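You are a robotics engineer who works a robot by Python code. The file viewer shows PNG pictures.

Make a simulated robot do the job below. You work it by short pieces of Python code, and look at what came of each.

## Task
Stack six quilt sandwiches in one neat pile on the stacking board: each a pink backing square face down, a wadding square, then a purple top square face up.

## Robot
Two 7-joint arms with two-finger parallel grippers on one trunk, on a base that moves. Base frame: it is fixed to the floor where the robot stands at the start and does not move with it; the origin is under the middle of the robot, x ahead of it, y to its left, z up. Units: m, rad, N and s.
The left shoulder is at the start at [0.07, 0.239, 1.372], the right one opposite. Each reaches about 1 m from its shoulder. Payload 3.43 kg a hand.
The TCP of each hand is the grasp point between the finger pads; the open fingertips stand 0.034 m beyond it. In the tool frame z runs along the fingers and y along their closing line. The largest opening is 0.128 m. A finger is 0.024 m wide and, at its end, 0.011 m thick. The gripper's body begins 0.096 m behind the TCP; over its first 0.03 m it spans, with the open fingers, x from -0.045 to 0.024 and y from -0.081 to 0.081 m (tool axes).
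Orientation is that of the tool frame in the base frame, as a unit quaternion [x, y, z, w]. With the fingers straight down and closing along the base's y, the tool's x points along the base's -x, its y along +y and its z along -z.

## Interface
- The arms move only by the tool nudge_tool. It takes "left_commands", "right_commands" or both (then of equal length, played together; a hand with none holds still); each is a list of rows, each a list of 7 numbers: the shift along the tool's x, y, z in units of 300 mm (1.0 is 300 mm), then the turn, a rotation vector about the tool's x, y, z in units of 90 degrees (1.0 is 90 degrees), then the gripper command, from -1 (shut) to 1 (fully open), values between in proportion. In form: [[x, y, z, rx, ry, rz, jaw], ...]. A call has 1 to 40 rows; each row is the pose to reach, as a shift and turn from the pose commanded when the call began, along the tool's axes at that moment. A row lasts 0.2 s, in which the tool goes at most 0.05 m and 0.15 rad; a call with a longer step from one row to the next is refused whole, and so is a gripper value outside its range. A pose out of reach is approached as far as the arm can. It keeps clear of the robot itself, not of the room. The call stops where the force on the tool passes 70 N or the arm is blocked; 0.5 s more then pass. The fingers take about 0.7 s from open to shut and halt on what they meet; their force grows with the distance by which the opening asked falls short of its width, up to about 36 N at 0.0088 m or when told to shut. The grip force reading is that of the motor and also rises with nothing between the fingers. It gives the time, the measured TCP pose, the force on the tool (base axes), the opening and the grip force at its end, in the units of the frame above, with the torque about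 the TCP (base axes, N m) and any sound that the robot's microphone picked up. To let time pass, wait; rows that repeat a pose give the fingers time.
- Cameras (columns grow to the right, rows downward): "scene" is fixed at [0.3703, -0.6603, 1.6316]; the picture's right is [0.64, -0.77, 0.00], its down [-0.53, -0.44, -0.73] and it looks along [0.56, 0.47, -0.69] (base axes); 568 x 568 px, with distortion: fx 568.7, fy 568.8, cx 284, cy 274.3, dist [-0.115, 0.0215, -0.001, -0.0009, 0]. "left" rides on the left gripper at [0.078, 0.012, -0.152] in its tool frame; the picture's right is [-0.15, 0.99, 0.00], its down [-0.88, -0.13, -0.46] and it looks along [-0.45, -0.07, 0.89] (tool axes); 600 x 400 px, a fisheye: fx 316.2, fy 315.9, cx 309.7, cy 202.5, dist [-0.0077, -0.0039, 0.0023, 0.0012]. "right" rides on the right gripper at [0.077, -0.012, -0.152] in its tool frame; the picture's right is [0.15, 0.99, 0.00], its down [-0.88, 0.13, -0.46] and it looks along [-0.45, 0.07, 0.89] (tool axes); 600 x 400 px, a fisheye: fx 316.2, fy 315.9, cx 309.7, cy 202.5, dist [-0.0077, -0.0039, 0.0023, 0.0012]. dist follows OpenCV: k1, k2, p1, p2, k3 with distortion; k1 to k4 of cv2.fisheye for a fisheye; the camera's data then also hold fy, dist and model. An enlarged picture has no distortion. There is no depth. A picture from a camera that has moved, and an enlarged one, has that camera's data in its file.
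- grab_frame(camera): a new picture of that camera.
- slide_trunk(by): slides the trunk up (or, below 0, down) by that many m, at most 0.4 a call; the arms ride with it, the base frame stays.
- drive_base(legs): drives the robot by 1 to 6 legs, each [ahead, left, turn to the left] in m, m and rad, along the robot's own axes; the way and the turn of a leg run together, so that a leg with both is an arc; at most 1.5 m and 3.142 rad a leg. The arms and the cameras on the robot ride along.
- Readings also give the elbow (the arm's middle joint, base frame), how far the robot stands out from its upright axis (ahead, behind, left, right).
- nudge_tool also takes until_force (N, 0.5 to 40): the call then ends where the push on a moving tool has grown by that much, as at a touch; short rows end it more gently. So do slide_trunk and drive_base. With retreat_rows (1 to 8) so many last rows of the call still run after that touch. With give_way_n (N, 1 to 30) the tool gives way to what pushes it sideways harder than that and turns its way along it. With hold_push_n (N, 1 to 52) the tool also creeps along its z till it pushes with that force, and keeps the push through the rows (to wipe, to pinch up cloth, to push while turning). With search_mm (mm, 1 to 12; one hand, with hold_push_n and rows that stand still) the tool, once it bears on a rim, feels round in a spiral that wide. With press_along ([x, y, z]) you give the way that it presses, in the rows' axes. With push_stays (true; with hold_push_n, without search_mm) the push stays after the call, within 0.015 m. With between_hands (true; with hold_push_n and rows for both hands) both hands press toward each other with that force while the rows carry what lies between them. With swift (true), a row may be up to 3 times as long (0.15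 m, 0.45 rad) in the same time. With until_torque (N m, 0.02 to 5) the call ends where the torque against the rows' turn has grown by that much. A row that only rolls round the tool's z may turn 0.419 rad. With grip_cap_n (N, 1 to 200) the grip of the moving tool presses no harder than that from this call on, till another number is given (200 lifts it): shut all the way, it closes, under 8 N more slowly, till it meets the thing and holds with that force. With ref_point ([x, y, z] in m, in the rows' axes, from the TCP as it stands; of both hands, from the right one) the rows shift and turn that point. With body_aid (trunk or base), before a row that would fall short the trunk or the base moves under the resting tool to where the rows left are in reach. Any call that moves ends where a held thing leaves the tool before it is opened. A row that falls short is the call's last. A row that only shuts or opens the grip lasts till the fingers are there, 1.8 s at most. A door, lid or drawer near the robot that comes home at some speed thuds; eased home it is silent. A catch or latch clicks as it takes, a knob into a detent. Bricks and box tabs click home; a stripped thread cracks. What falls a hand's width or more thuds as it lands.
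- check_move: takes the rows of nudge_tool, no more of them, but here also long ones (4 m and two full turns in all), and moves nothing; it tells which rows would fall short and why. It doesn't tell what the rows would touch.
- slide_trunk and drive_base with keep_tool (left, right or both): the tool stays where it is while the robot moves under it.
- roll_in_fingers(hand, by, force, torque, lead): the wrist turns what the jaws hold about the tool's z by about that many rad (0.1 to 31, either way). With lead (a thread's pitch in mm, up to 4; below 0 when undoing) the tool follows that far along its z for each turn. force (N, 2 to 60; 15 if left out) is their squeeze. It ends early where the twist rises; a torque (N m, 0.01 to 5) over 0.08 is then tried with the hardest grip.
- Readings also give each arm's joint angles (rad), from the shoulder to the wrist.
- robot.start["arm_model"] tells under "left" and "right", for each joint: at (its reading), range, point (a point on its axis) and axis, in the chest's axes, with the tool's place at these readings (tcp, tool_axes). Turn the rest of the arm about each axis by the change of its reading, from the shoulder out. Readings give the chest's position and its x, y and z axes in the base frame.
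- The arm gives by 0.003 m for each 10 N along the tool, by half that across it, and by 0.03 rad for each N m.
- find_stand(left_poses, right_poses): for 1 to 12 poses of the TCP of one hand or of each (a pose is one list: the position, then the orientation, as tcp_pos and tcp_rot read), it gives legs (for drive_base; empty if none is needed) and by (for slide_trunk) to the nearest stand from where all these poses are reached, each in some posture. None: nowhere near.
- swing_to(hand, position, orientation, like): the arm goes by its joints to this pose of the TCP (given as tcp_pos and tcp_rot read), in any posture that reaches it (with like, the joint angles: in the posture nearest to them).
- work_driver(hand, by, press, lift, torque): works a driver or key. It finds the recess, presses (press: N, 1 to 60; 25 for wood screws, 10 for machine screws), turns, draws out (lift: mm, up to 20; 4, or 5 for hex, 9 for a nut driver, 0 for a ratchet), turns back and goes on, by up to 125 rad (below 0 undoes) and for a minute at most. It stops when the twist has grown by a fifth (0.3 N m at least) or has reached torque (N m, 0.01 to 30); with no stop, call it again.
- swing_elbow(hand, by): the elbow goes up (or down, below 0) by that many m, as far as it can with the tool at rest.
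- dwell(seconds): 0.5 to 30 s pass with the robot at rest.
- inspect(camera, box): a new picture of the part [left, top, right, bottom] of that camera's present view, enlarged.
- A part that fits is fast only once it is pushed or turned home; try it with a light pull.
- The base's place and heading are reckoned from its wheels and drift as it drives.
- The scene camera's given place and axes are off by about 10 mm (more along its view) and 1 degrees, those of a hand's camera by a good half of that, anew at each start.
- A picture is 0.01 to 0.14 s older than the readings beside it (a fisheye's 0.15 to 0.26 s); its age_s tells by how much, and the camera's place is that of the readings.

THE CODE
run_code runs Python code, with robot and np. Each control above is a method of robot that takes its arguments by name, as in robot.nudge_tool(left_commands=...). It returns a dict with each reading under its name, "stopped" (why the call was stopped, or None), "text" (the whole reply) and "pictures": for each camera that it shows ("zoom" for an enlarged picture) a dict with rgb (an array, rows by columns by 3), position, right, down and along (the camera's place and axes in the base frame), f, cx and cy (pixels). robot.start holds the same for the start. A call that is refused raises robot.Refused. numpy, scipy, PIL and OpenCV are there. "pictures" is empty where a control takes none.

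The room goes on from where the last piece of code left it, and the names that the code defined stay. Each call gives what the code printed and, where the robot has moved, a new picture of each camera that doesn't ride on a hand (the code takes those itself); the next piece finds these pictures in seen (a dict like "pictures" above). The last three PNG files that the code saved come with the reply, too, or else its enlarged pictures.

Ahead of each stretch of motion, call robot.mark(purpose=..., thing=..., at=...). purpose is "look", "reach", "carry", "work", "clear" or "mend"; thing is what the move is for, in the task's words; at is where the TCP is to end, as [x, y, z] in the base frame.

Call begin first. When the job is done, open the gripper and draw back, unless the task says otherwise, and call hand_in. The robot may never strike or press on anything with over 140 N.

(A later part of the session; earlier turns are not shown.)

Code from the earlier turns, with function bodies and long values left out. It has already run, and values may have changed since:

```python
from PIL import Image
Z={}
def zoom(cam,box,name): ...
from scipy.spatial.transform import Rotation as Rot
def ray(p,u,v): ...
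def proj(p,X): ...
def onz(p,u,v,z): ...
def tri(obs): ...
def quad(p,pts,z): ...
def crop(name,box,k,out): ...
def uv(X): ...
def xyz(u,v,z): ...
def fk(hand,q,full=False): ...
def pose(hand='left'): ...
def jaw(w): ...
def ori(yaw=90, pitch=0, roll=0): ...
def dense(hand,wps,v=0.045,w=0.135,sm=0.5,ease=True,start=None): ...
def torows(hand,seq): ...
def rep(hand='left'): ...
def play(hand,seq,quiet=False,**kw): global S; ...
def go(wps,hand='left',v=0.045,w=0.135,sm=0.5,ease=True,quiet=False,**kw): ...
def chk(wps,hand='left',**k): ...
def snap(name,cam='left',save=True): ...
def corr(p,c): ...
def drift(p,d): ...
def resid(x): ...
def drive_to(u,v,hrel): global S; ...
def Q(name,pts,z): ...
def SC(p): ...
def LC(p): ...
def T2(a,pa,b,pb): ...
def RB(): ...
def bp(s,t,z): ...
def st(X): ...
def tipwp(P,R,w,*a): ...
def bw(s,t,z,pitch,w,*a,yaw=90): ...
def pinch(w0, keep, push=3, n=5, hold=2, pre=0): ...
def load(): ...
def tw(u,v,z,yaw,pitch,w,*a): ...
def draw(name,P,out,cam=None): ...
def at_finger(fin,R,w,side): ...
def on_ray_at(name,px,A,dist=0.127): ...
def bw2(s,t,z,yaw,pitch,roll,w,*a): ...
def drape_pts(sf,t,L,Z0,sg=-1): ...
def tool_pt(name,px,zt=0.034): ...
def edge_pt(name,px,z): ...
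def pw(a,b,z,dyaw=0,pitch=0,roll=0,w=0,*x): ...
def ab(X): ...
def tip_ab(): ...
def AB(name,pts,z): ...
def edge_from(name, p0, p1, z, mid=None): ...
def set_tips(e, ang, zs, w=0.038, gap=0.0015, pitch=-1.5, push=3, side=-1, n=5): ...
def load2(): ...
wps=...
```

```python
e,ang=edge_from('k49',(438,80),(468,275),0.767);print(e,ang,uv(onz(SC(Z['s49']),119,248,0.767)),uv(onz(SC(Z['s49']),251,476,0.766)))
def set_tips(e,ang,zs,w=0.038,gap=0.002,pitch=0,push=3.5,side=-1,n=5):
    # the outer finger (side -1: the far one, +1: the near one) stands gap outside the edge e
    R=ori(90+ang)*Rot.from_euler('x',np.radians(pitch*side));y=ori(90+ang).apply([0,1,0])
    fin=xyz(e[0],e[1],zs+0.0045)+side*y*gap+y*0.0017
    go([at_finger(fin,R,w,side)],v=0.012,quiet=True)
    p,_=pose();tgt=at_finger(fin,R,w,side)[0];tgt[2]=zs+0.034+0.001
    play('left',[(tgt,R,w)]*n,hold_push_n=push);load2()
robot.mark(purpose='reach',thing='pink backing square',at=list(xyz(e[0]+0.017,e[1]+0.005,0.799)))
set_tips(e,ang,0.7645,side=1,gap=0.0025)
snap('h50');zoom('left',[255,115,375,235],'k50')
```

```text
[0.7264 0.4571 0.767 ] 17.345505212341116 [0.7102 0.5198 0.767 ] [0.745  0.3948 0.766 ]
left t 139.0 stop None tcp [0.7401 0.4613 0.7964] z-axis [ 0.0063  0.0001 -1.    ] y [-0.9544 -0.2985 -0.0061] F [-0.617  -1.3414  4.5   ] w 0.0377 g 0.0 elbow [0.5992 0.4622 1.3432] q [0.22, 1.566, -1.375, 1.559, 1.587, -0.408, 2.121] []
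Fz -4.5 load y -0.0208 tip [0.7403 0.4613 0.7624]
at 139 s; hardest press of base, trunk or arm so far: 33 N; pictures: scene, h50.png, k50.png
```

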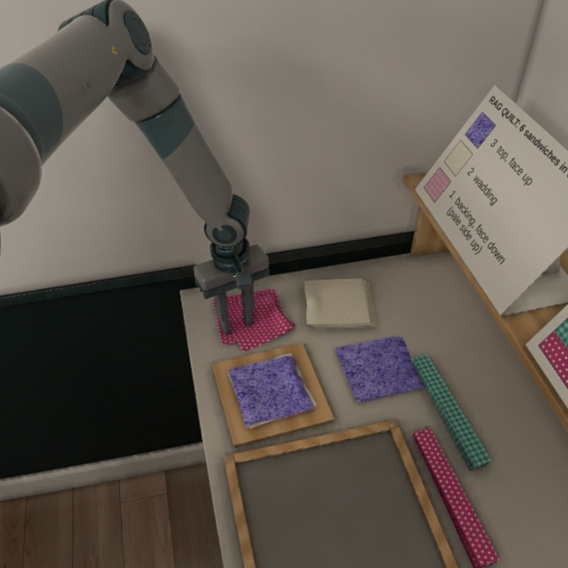

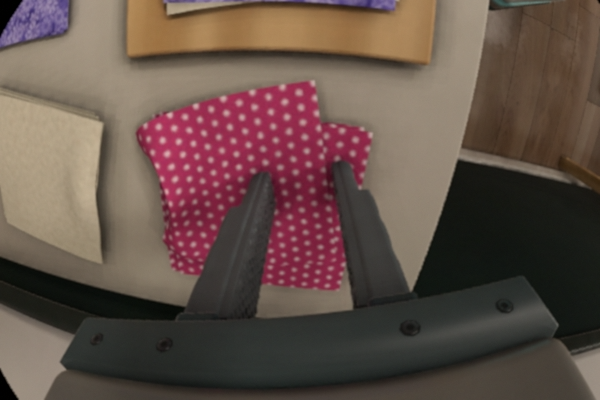

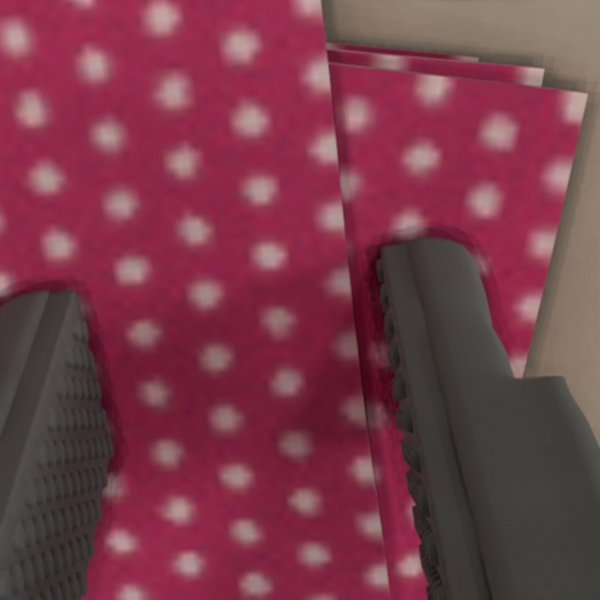

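```python
robot.mark(purpose='work',thing='pink backing square',at=list(pose()[0]))
p,R=pose()
r=play('left',[(p,R,w) for w in [0.031,0.024,0.017,0.010,0]],hold_push_n=3.5);load2()
snap('h51');zoom('left',[120,40,400,320],'k51');zoom('scene',[195,260,305,370],'s51')
```

```text
left t 141.9 stop None tcp [0.7408 0.4617 0.7985] z-axis [ 0.0038 -0.0012 -1.    ] y [-0.9539 -0.3001 -0.0033] F [ 1.5405 -0.2165  3.4   ] w 0.003 g 36.0 elbow [0.5992 0.4622 1.3432] q [0.22, 1.566, -1.374, 1.557, 1.587, -0.414, 2.124] []
Fz -3.4 load y -0.0205 tip [0.7409 0.4617 0.7645]
at 142 s; hardest press of base, trunk or arm so far: 33 N; pictures: scene, h51.png, k51.png, s51.png
```

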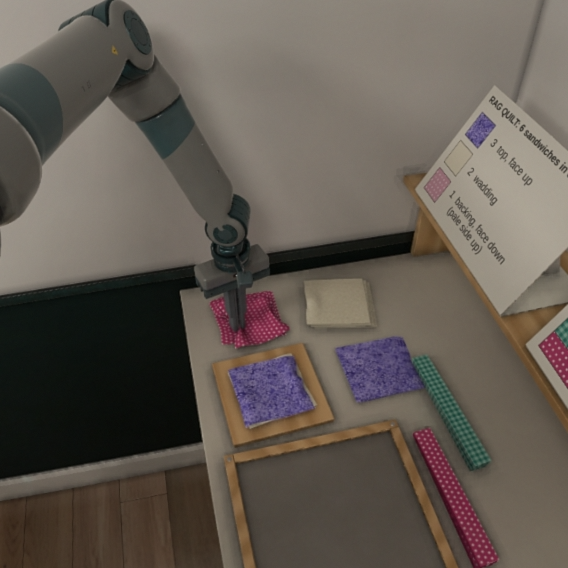

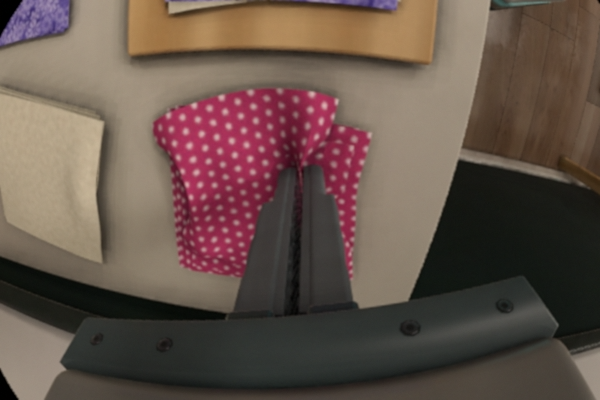

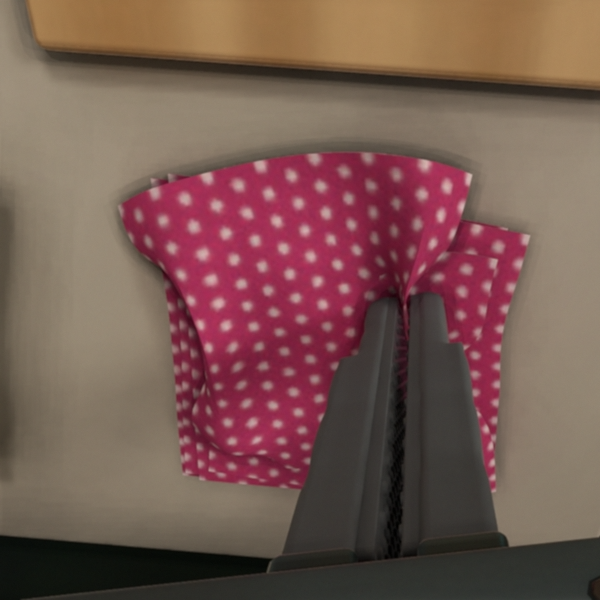

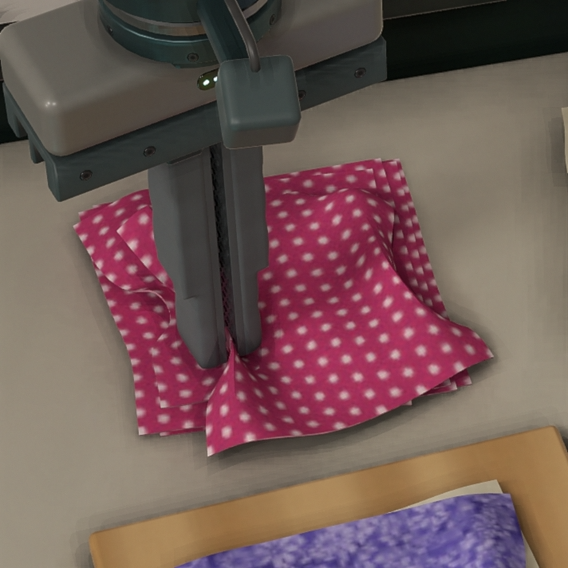

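```python
p,R=pose()
robot.mark(purpose='carry',thing='pink backing square',at=list(p+[0,0,0.03]))
go([(p+[0,0,0.03],R,0)],v=0.012)
snap('h52');zoom('left',[200,70,400,270],'k52');zoom('scene',[195,270,285,360],'s52')
```

```text
left t 143.2 stop None tcp [0.7402 0.4601 0.8272] z-axis [ 0.0019 -0.0006 -1.    ] y [-0.9539 -0.3001 -0.0016] F [-0.3195 -0.2407  1.    ] w 0.003 g 35.5 elbow [0.593  0.467  1.3666] q [0.225, 1.628, -1.361, 1.627, 1.585, -0.429, 2.142] []
at 143 s; hardest press of base, trunk or arm so far: 33 N; pictures: scene, h52.png, k52.png, s52.png
```

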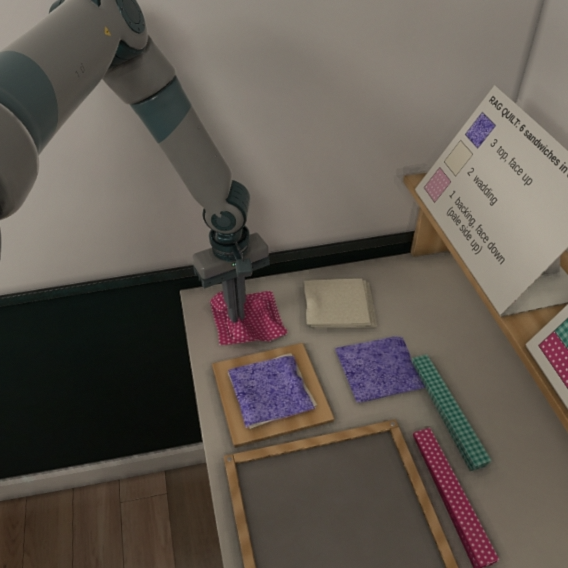

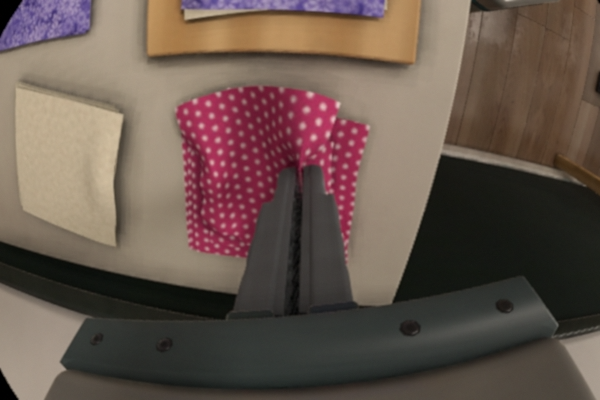

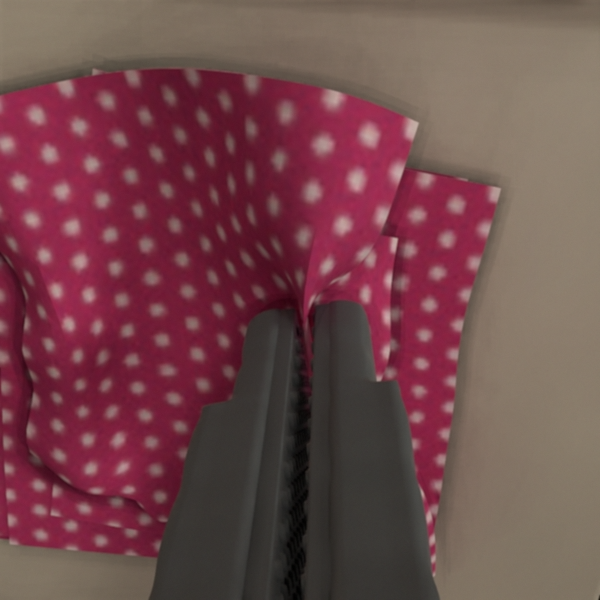

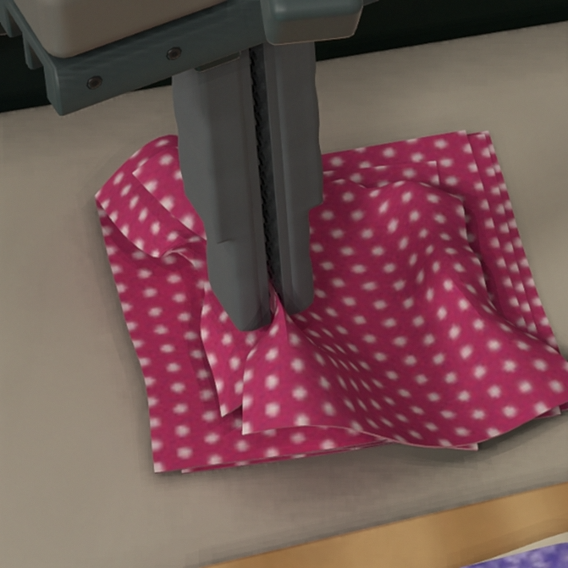

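```python
p,R=pose();y=R.apply([0,1,0])
robot.mark(purpose='mend',thing='pink backing square',at=list(p-[0,0,0.012]))
go([(p-[0,0,0.016],R,0,0.01),(p-[0,0,0.014]+y*0.004,R,0.040,0.001),(p-[0,0,0.008]+y*0.002,R,0.040,0.006)])
snap('h53');zoom('left',[120,40,400,320],'k53');zoom('scene',[195,260,305,370],'s53')
```

```text
left t 145.9 stop None tcp [0.7384 0.4594 0.8195] z-axis [ 0.0001 -0.0063 -1.    ] y [-0.9544 -0.2985  0.0018] F [ 0.3611 -0.4792  0.4   ] w 0.0397 g 0.1 elbow [0.5927 0.4688 1.3654] q [0.218, 1.613, -1.361, 1.609, 1.595, -0.422, 2.128] []
at 146 s; hardest press of base, trunk or arm so far: 33 N; pictures: scene, h53.png, k53.png, s53.png
```

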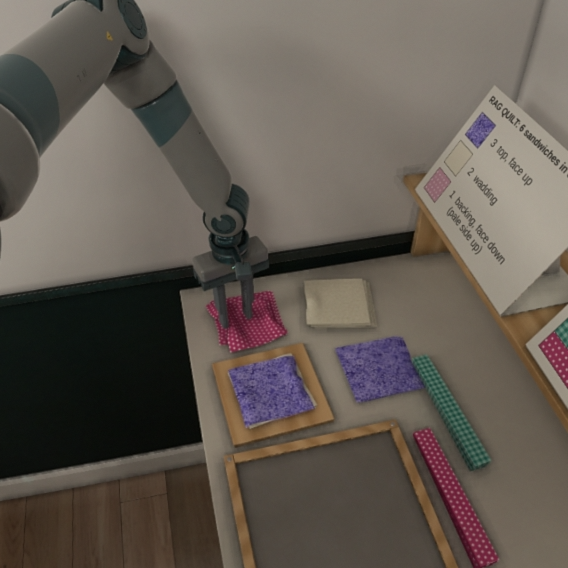

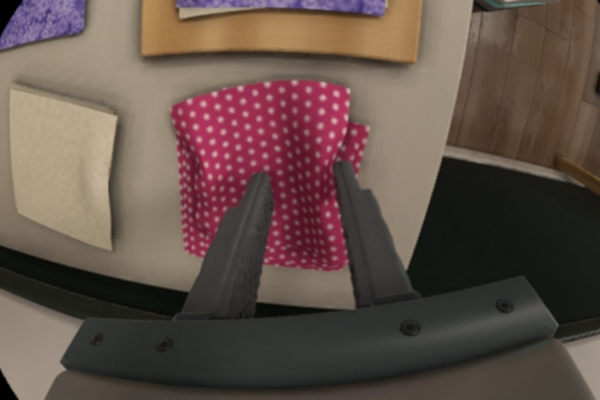

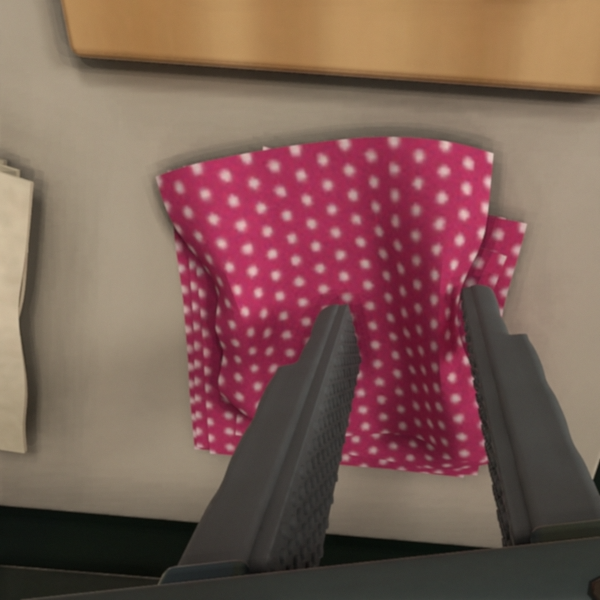

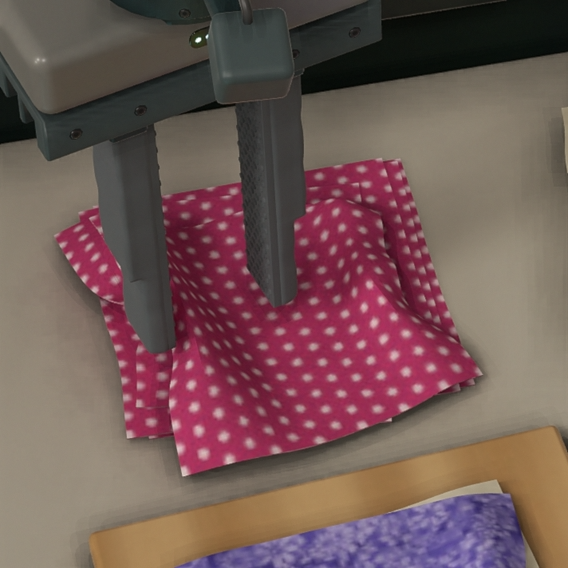

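```python
zoom('scene',[200,295,260,355],'s53b');zoom('left',[260,70,380,190],'k53b');zoom('left',[260,170,380,290],'k53c')
```

```text
at 146 s; hardest press of base, trunk or arm so far: 33 N; pictures: s53b.png, k53b.png, k53c.png
```

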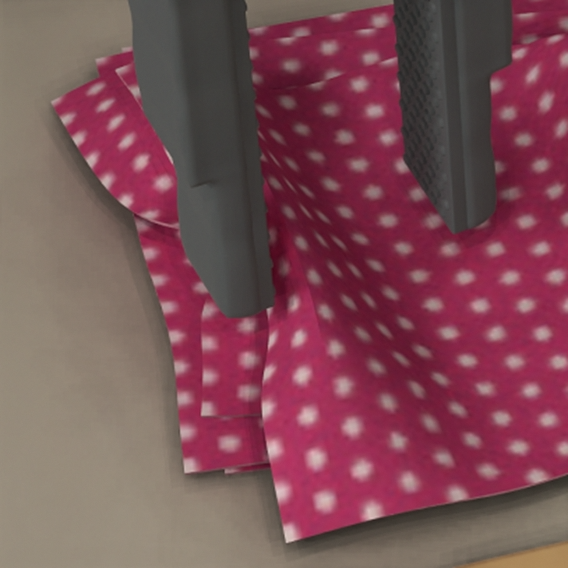

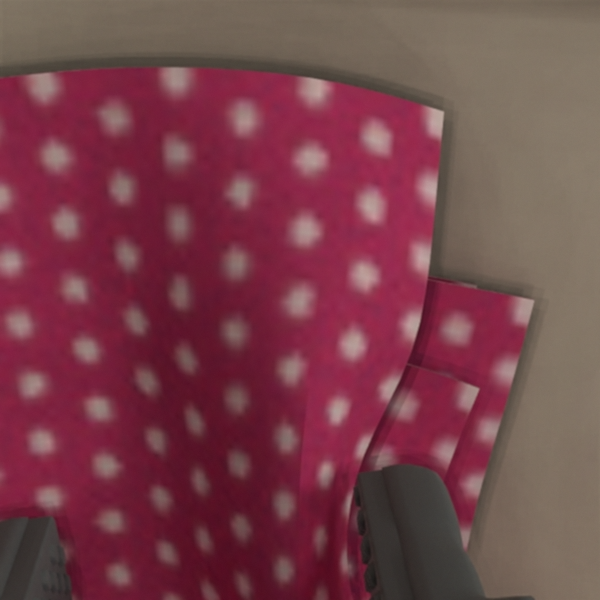

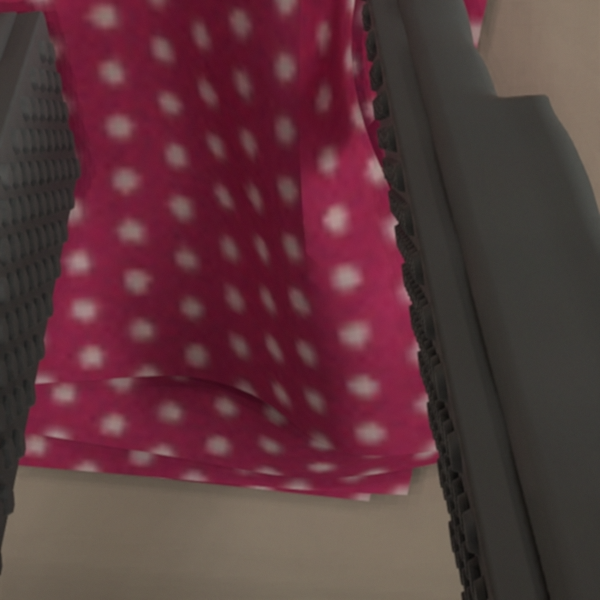

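```python
for n,a,b in [('ridge',(316,315),(305,398)),('top R',(286,542),(443,110)),('second R',(202,415),(480,389)),('third R',(184,471),(533,299)),('dot',(297,338),(338,410)),('dot2',(284,268),(325,473)),('dot3',(344,385),(300,300))]:
    print(n);T2('s53b',a,'k53b',b)
p,R=pose();print(uv(p+R.apply([0,0.02-0.0017,0.034])),uv(p+R.apply([0,-0.02-0.0017,0.034])))
```

```text
ridge
[0.7327 0.4322 0.7971] [0.0004, 0.0004]
top R
[0.7194 0.399  0.7674] [0.0003, 0.0003]
second R
[0.7065 0.4348 0.7689] [0.0005, 0.0005]
third R
[0.7014 0.4215 0.7675] [0.0002, 0.0002]
dot
[0.728  0.4358 0.7871] [0.0003, 0.0003]
dot2
[0.7285 0.4393 0.8043] [0.0013, 0.0013]
dot3
[0.7355 0.4226 0.7855] [0.0006, 0.0006]
[0.721  0.4537 0.7855] [0.7591 0.4657 0.7855]
at 146 s; hardest press of base, trunk or arm so far: 33 N; pictures: none, as the robot has not moved
```

```python
p,R=pose();y=R.apply([0,1,0])
robot.mark(purpose='work',thing='pink backing square',at=list(p+y*0.008+[0,0,0.002]))
r=play('left',[(p+y*0.008*f+[0,0,0.002*min(1,2*f)],R,w) for f,w in [(0.25,0.032),(0.5,0.022),(0.75,0.012),(0.95,0),(1.0,0)]])
snap('h54');zoom('left',[200,70,400,270],'k54');zoom('scene',[195,270,285,360],'s54')
```

```text
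left t 147.3 stop None tcp [0.7309 0.4584 0.821 ] z-axis [ 0.  0. -1.] y [-0.9544 -0.2985  0.    ] F [ 0.6018 -0.7986  1.2   ] w 0.0019 g 35.8 elbow [0.5919 0.4681 1.3711] q [0.208, 1.627, -1.37, 1.639, 1.548, -0.407, 2.178] []
at 147 s; hardest press of base, trunk or arm so far: 33 N; pictures: scene, h54.png, k54.png, s54.png
```

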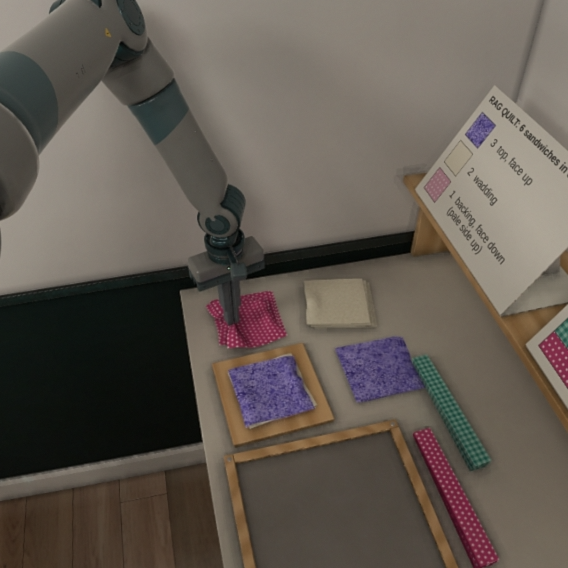

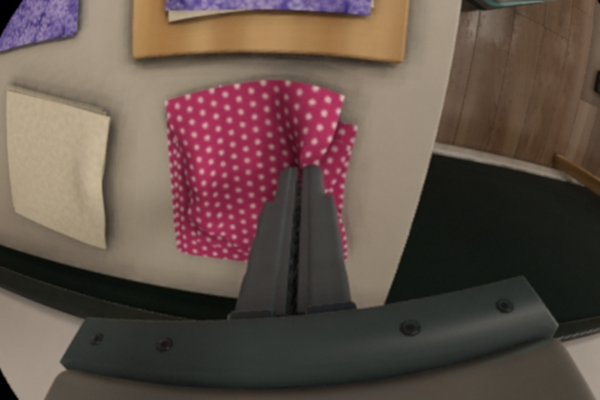

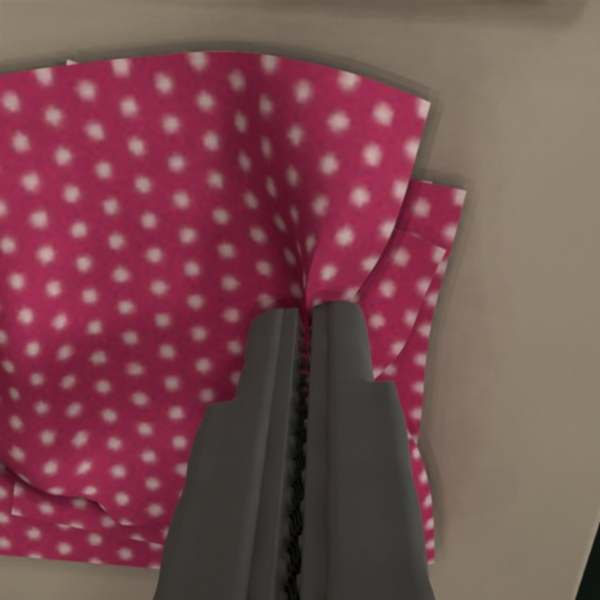

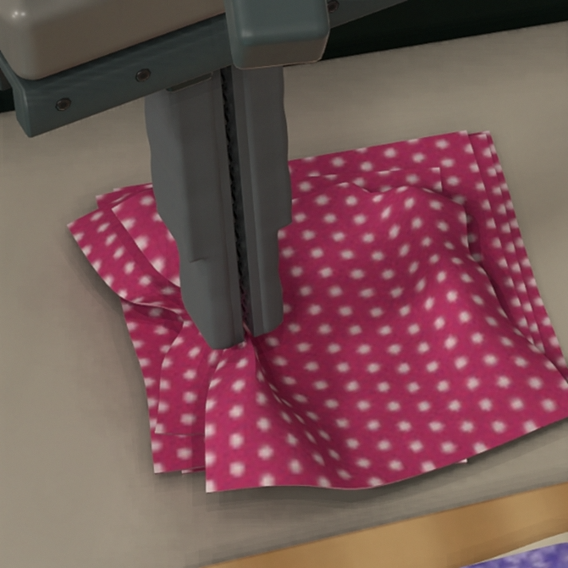

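```python
robot.mark(purpose='carry',thing='pink backing square',at=list(pw(0.03,0,0.795,0,-45)[0]))
go([tw(0.735,0.46,0.82,107,0,0,0.02),tw(0.76,0.465,0.885,105,0,0,0.028),tw(0.755,0.42,0.915,102,0,0,0.03),pw(-0.06,0,0.779+0.128,0)],v=0.035)
snap('h55');zoom('left',[200,40,420,260],'k55');zoom('scene',[185,320,305,440],'s55');zoom('scene',[195,260,305,370],'s55b')
```

```text
left t 151.0 stop None tcp [0.7206 0.2845 0.9393] z-axis [ 0.0011 -0.0026 -1.    ] y [-0.989  -0.1477 -0.0007] F [-0.6586 -0.6215 -0.6   ] w 0.0019 g 36.2 elbow [0.584  0.467  1.4262] q [0.267, 1.763, -1.18, 2.267, 1.033, -0.773, 2.775] []
at 151 s; hardest press of base, trunk or arm so far: 33 N; pictures: scene, k55.png, s55.png, s55b.png
```

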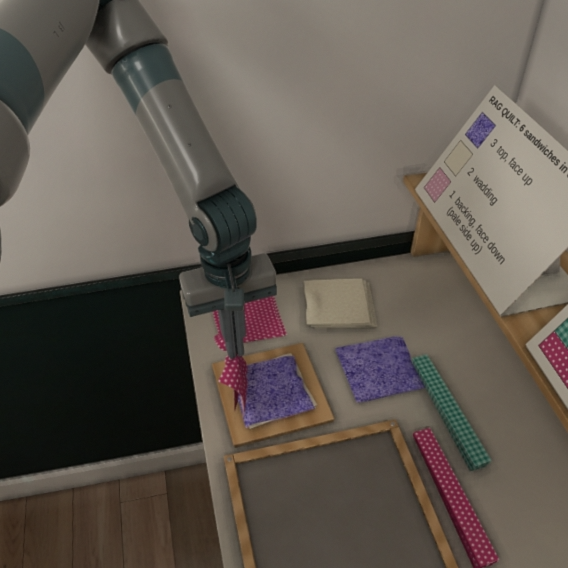

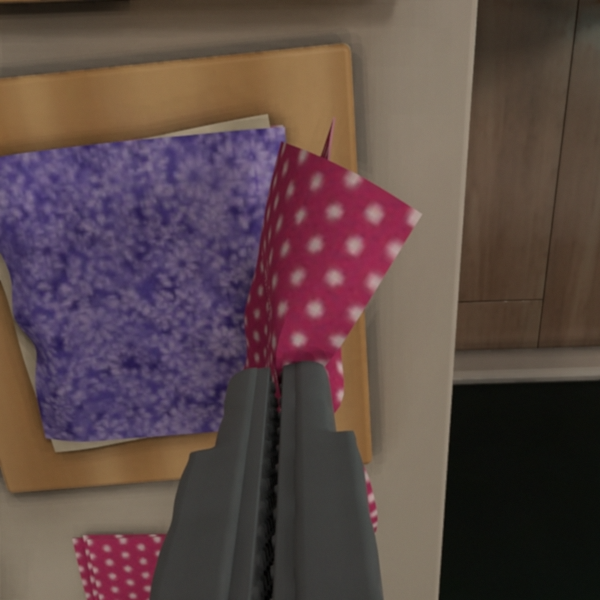

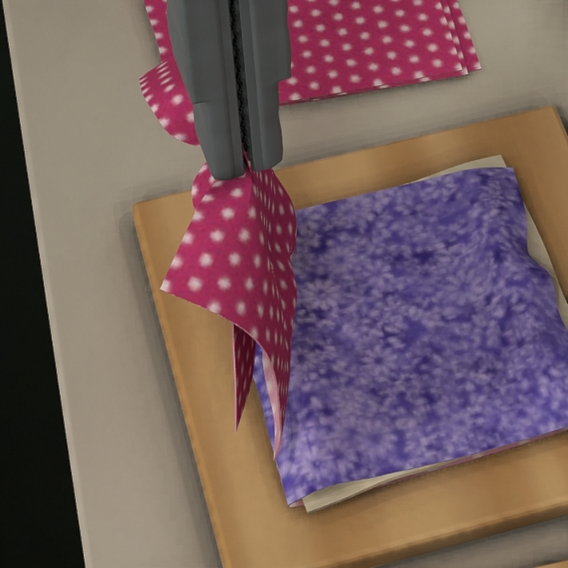

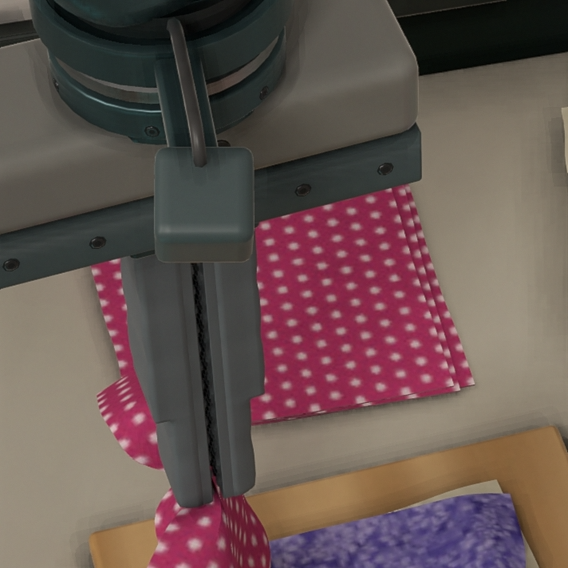

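```python
zoom('scene',[200,335,280,425],'s55c');zoom('left',[255,70,375,260],'k55c');zoom('scene',[250,295,300,345],'s55d')
```

```text
at 151 s; hardest press of base, trunk or arm so far: 33 N; pictures: s55c.png, k55c.png, s55d.png
```

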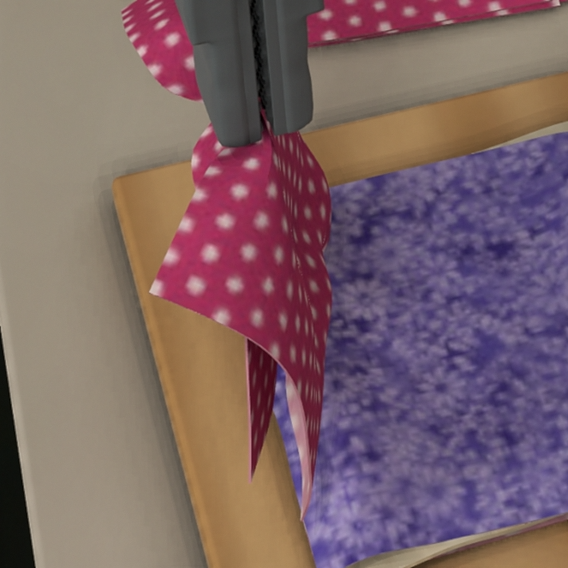

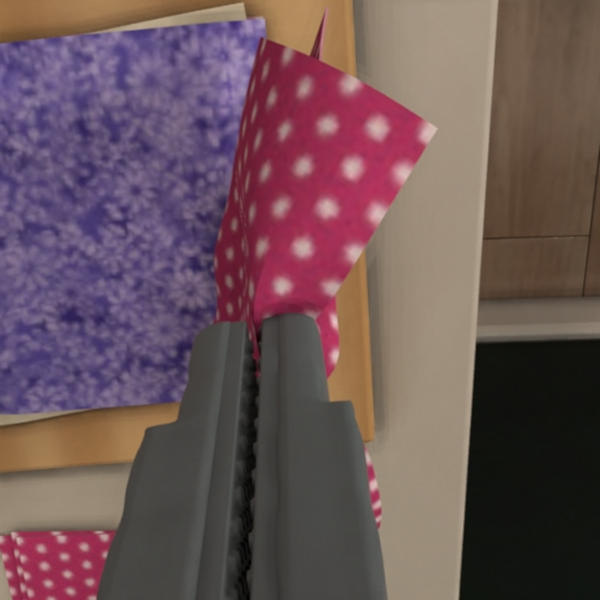

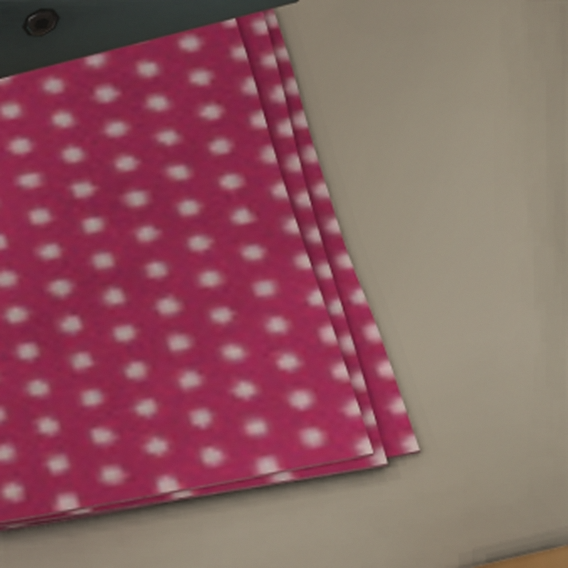

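```python
print(ab(st(T2('s55c',(251,485),'k55c',(326,9)))),ab(st(T2('s55c',(150,292),'k55c',(438,129)))),tip_ab())
robot.mark(purpose='mend',thing='pink backing squares',at=list(tw(0.79,0.487,0.785,93,-45,0)[0]))
Z0=0.766
wps=[tw(0.705,0.44,0.905,95,0,0),tw(0.695,0.487,0.885,93,0,0,0.025),tw(0.703,0.487,Z0+0.092,93,0,0,0.014),tw(0.728,0.487,Z0+0.067,93,-5,0,0.018),tw(0.757,0.487,Z0+0.044,93,-20,0,0.018),tw(0.785,0.487,Z0+0.024,93,-45,0,0.016)]
chk(wps)
go(wps,v=0.035)
snap('h56');zoom('left',[160,40,460,340],'k56');zoom('scene',[195,260,305,370],'s56')
```

```text
[0.7069 0.2196 0.8355] [0.0003, 0.0003]
[0.6875 0.2378 0.9008] [0.0008, 0.0008]
[-0.0844 -0.06    0.8355] [-0.1009 -0.0392  0.9008] [-0.0612  0.0021  0.9053]
every row is in reach
left t 155.4 stop None tcp [0.8089 0.4836 0.8167] z-axis [-0.7052 -0.0043 -0.709 ] y [-0.7079 -0.0527  0.7044] F [ 0.5405 -0.2188  0.4   ] w 0.0019 g 35.6 elbow [0.7439 0.3089 1.1631] q [0.714, 0.913, -1.272, 0.274, 1.492, -1.689, 1.175] []
at 156 s; hardest press of base, trunk or arm so far: 33 N; pictures: scene, h56.png, k56.png, s56.png
```

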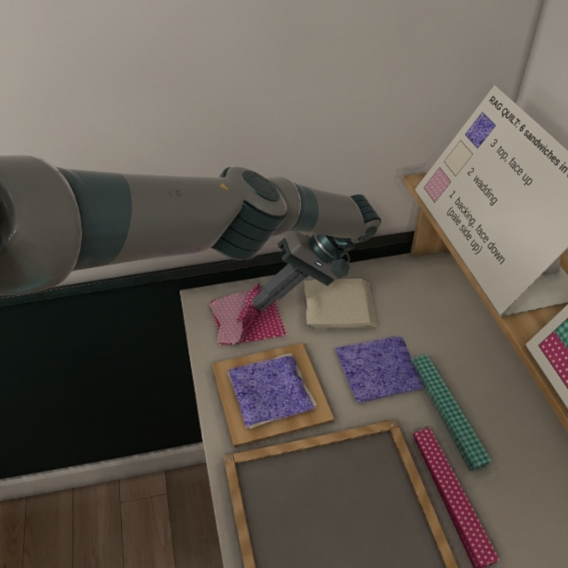

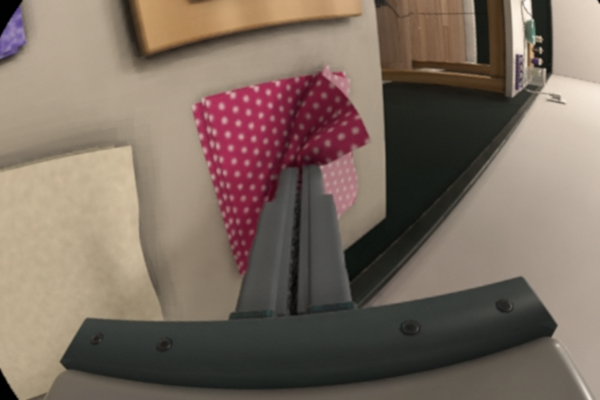

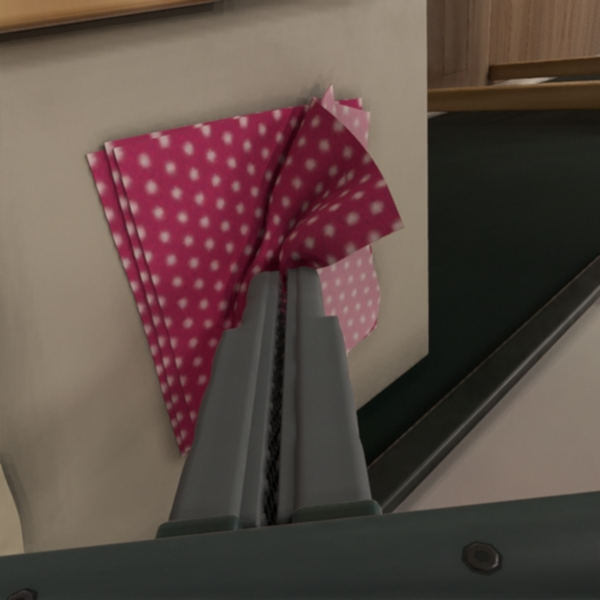

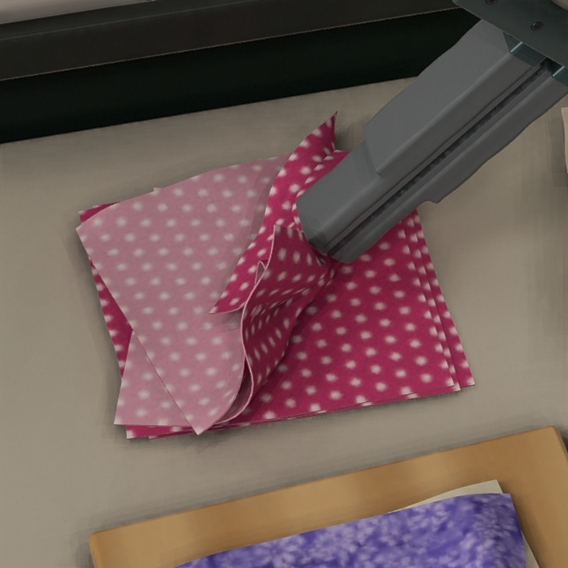

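```python
wps=[tw(0.793,0.487,Z0+0.022,93,-42,0,0.008),tw(0.812,0.487,Z0+0.030,93,-30,0.04,0.008),tw(0.84,0.487,Z0+0.05,93,-12,0.045,0.015),tw(0.78,0.487,Z0+0.06,93,0,0.04,0.03)]
chk(wps)
go(wps)
snap('h57');zoom('left',[160,40,460,340],'k57');zoom('scene',[195,260,305,370],'s57')
```

```text
every row is in reach
left t 158.9 stop None tcp [0.783  0.4875 0.8586] z-axis [-0.001   0.0027 -1.    ] y [-0.999  -0.0443  0.0008] F [ 0.419  0.441 -0.2  ] w 0.0396 g 0.1 elbow [0.593  0.4631 1.378 ] q [0.211, 1.651, -1.236, 1.536, 1.772, -0.555, 1.679] []
at 159 s; hardest press of base, trunk or arm so far: 33 N; pictures: scene, h57.png, k57.png, s57.png
```

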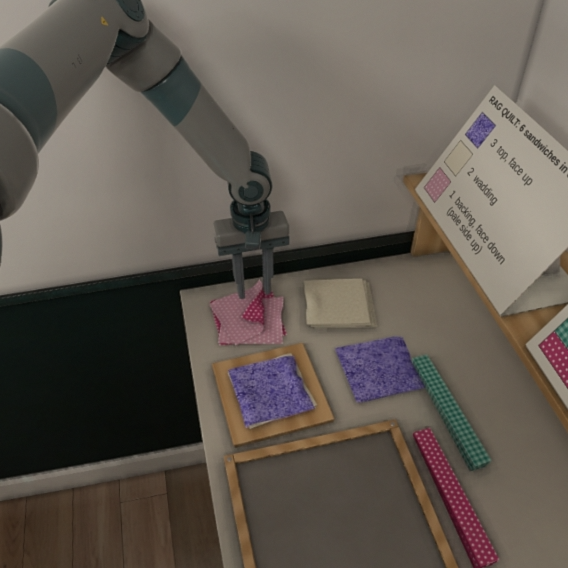

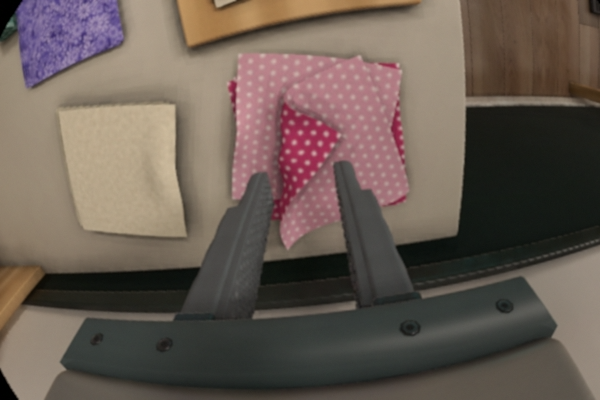

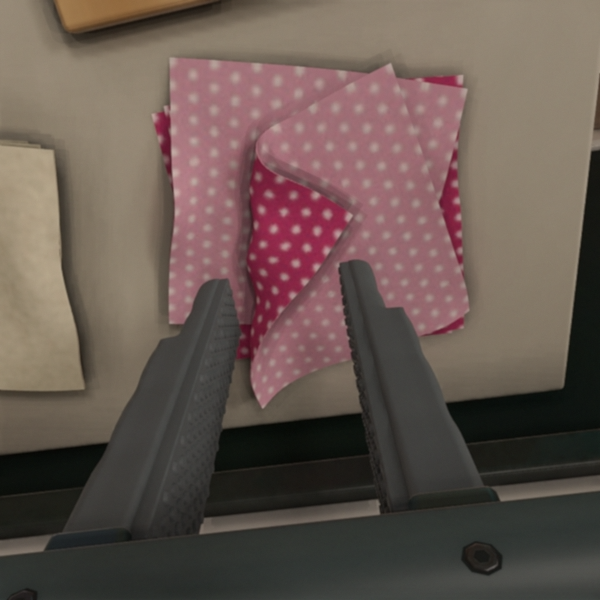

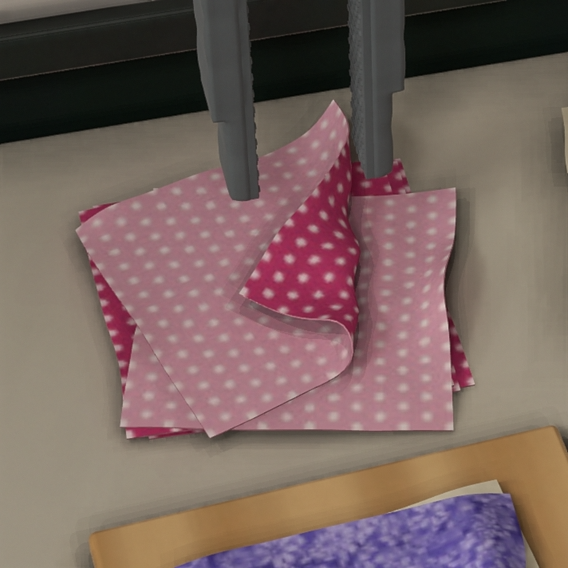

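```python
R0=uv(onz(SC(Z['s57']),209,437,0.767));R1=uv(onz(SC(Z['s57']),76,229,0.767));print(R0,R1,np.linalg.norm(R0-R1))
Q('k57',[(391,64),(470,311)],0.767);print('A');Q('k57',[(169,57),(168,322),(467,88)],0.766)
c=uv(T2('s57',(240,293),'k57',(356,212)));T2('s57',(333,100),'k57',(263,409));T2('s57',(352,350),'k57',(256,150))
e,ang=edge_from('k57',(391,64),(470,311),0.767);print(e,ang)
n_=np.array([np.cos(np.radians(ang)),np.sin(np.radians(ang))]);print('corner in edge frame',(c-e)[:2]@n_,(c-e)[:2]@[-n_[1],n_[0]])
```

```text
[0.7322 0.4157 0.767 ] [0.6944 0.5338 0.767 ] 0.12399435138112139
k57 [[0.7337, 0.4141, 0.767], [0.6956, 0.5327, 0.767]]
A
k57 [[0.8258, 0.402, 0.766], [0.8529, 0.5233, 0.766], [0.7014, 0.4266, 0.766]]
[0.753  0.4703 0.7842] [0.0, 0.0]
[0.8078 0.5732 0.7807] [0.0006, 0.0006]
[0.7929 0.4414 0.7743] [0.0011, 0.0011]
[0.7143 0.4745 0.767 ] 17.82307511579491
corner in edge frame 0.035568793329472034 -0.015845952688274285
at 159 s; hardest press of base, trunk or arm so far: 33 N; pictures: none, as the robot has not moved
```

```python
def ef(a,b,z,w=0.04,*x):
    q=e[:2]+a*n_+b*np.array([-n_[1],n_[0]]);return tw(q[0],q[1],z,90+ang,0,w,*x)
robot.mark(purpose='mend',thing='pink backing square',at=list(ef(0.085,-0.018,0.772)[0]))
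wps=[ef(-0.003,-0.012,0.805,0.04,0.03),ef(-0.008,-0.012,0.771,0.04,0.02),ef(0.04,-0.016,0.771,0.04,0.018),ef(0.085,-0.018,0.773,0.04,0.018),ef(0.095,-0.018,0.80,0.04,0.02),ef(0.05,0,0.805,0.04,0.03),ef(0.03,0,0.79,0.04,0.02)]
chk(wps);go(wps,sm=0.4)
snap('h58');zoom('left',[120,40,400,320],'k58');zoom('scene',[195,260,305,370],'s58')
```

```text
every row is in reach
left t 162.5 stop None tcp [0.7407 0.4845 0.8246] z-axis [-0.0013  0.0025 -1.    ] y [-0.9514 -0.3081  0.0005] F [-0.3206  0.2593  0.4   ] w 0.0396 g 0.1 elbow [0.5896 0.4663 1.3661] q [0.122, 1.628, -1.278, 1.56, 1.726, -0.419, 2.0] []
at 163 s; hardest press of base, trunk or arm so far: 33 N; pictures: scene, h58.png, k58.png, s58.png
```

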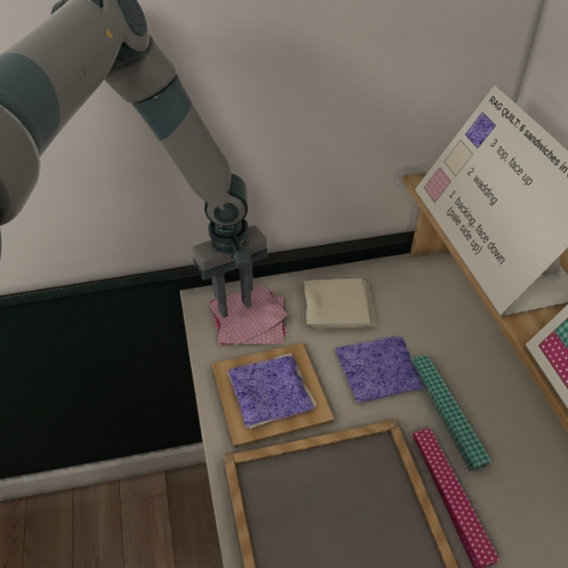

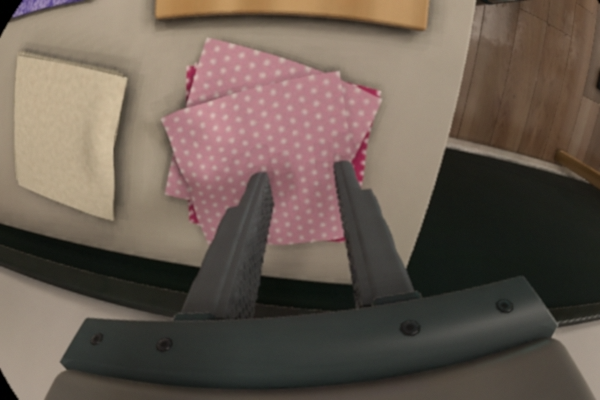

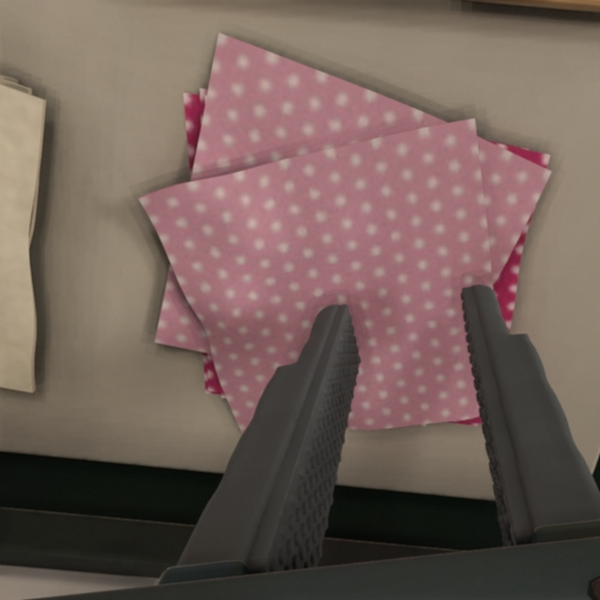

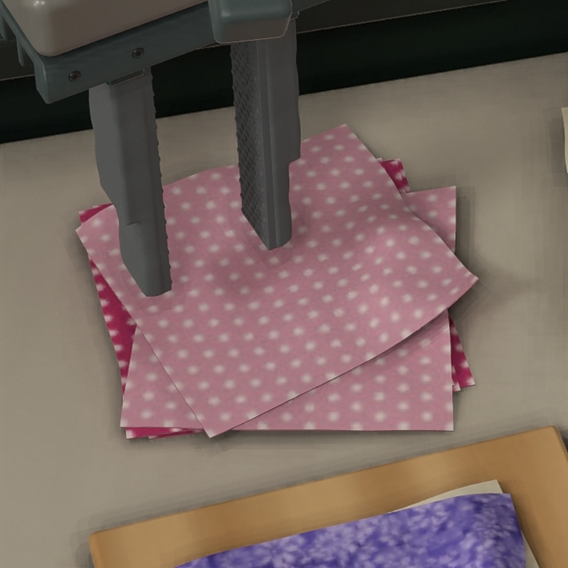

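```python
robot.mark(purpose='reach',thing='pink backing square',at=list(ef(0.029,0,0.765)[0]))
set_tips(e,ang,0.7645,w=0.040,side=1,gap=-0.009,push=4)
snap('h59');zoom('left',[255,115,375,235],'k59')
def squeeze(w0,push=4):
    p,R=pose()
    r=play('left',[(p,R,w) for w in [w0*0.8,w0*0.6,w0*0.4,w0*0.2,0]],hold_push_n=push);load2()
robot.mark(purpose='work',thing='pink backing square',at=list(pose()[0]))
squeeze(0.040)
snap('h60');zoom('left',[120,40,400,320],'k60');zoom('scene',[195,260,305,370],'s60')
Image.fromarray(Z['k59']['rgb']).save('k59.png')
```

```text
left t 164.9 stop None tcp [0.7403 0.4823 0.799 ] z-axis [ 0.0051 -0.0037 -1.    ] y [-0.9522 -0.3054 -0.0037] F [-0.8993 -0.302   4.8   ] w 0.0396 g 0.0 elbow [0.5952 0.4639 1.3447] q [0.113, 1.569, -1.281, 1.497, 1.749, -0.403, 1.955] []
Fz -4.8 load y -0.0051 tip [0.7405 0.4822 0.765 ]
left t 167.1 stop None tcp [0.7405 0.482  0.799 ] z-axis [ 0.0064 -0.0062 -1.    ] y [-0.9517 -0.307  -0.0042] F [ 0.2604 -0.1794  3.2   ] w 0.0022 g 24.6 elbow [0.5952 0.4639 1.3447] q [0.113, 1.569, -1.279, 1.499, 1.742, -0.405, 1.963] []
Fz -3.2 load y 0.0053 tip [0.7407 0.4818 0.765 ]
at 167 s; hardest press of base, trunk or arm so far: 33 N; pictures: scene, k60.png, s60.png, k59.png
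```

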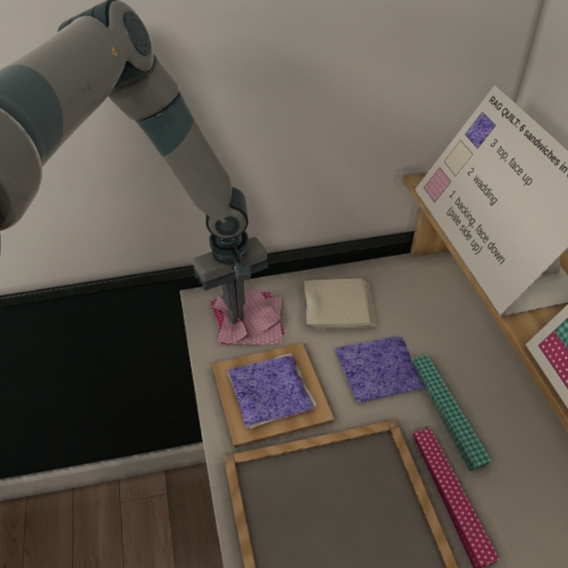

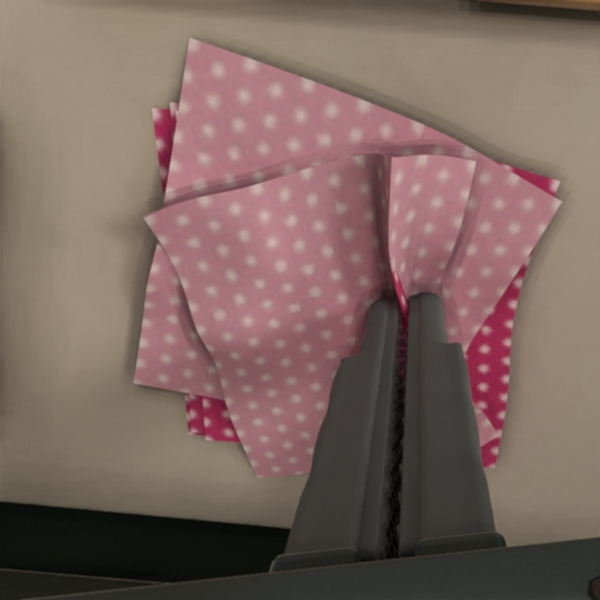

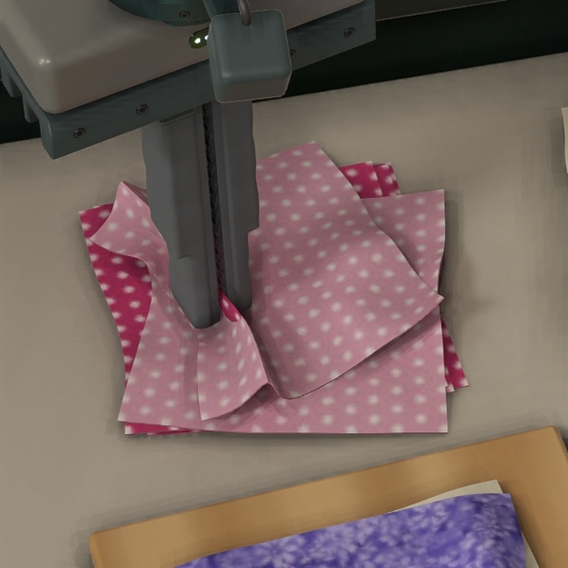

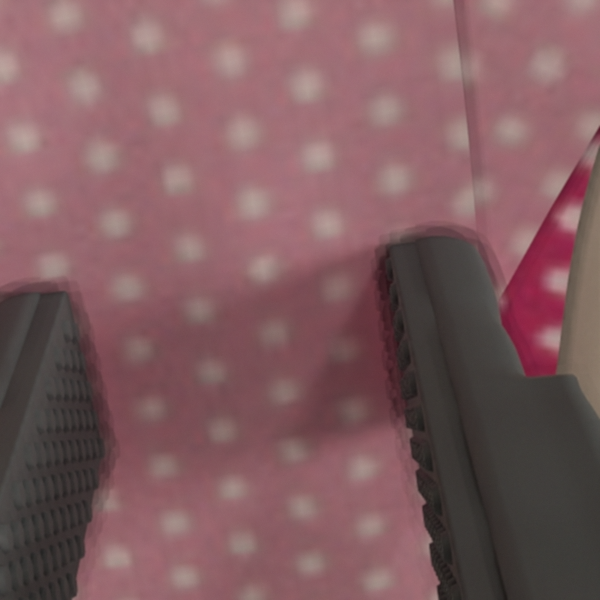

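```python
robot.mark(purpose='carry',thing='pink backing square',at=list(pw(-0.02,0,0.80,0,0)[0]))
go([ef(0.032,0,0.79,0,0.016),ef(0.065,0,0.855,0,0.026),tw(0.80,0.44,0.893,103,0,0,0.03),pw(0.062,0,0.779+0.10,0)],v=0.035)
snap('h61');zoom('left',[200,40,420,260],'k61');zoom('scene',[255,310,355,410],'s61');zoom('scene',[195,260,305,370],'s61b')
```

```text
left t 170.4 stop None tcp [0.8427 0.2987 0.9106] z-axis [ 0.0015  0.0037 -1.    ] y [-0.9892 -0.1467 -0.002 ] F [-0.6204  0.1586  0.    ] w 0.0022 g 24.6 elbow [0.6099 0.4583 1.3388] q [0.264, 1.538, -0.901, 1.922, 1.281, -0.988, 2.447] []
at 170 s; hardest press of base, trunk or arm so far: 33 N; pictures: scene, k61.png, s61.png, s61b.png
```

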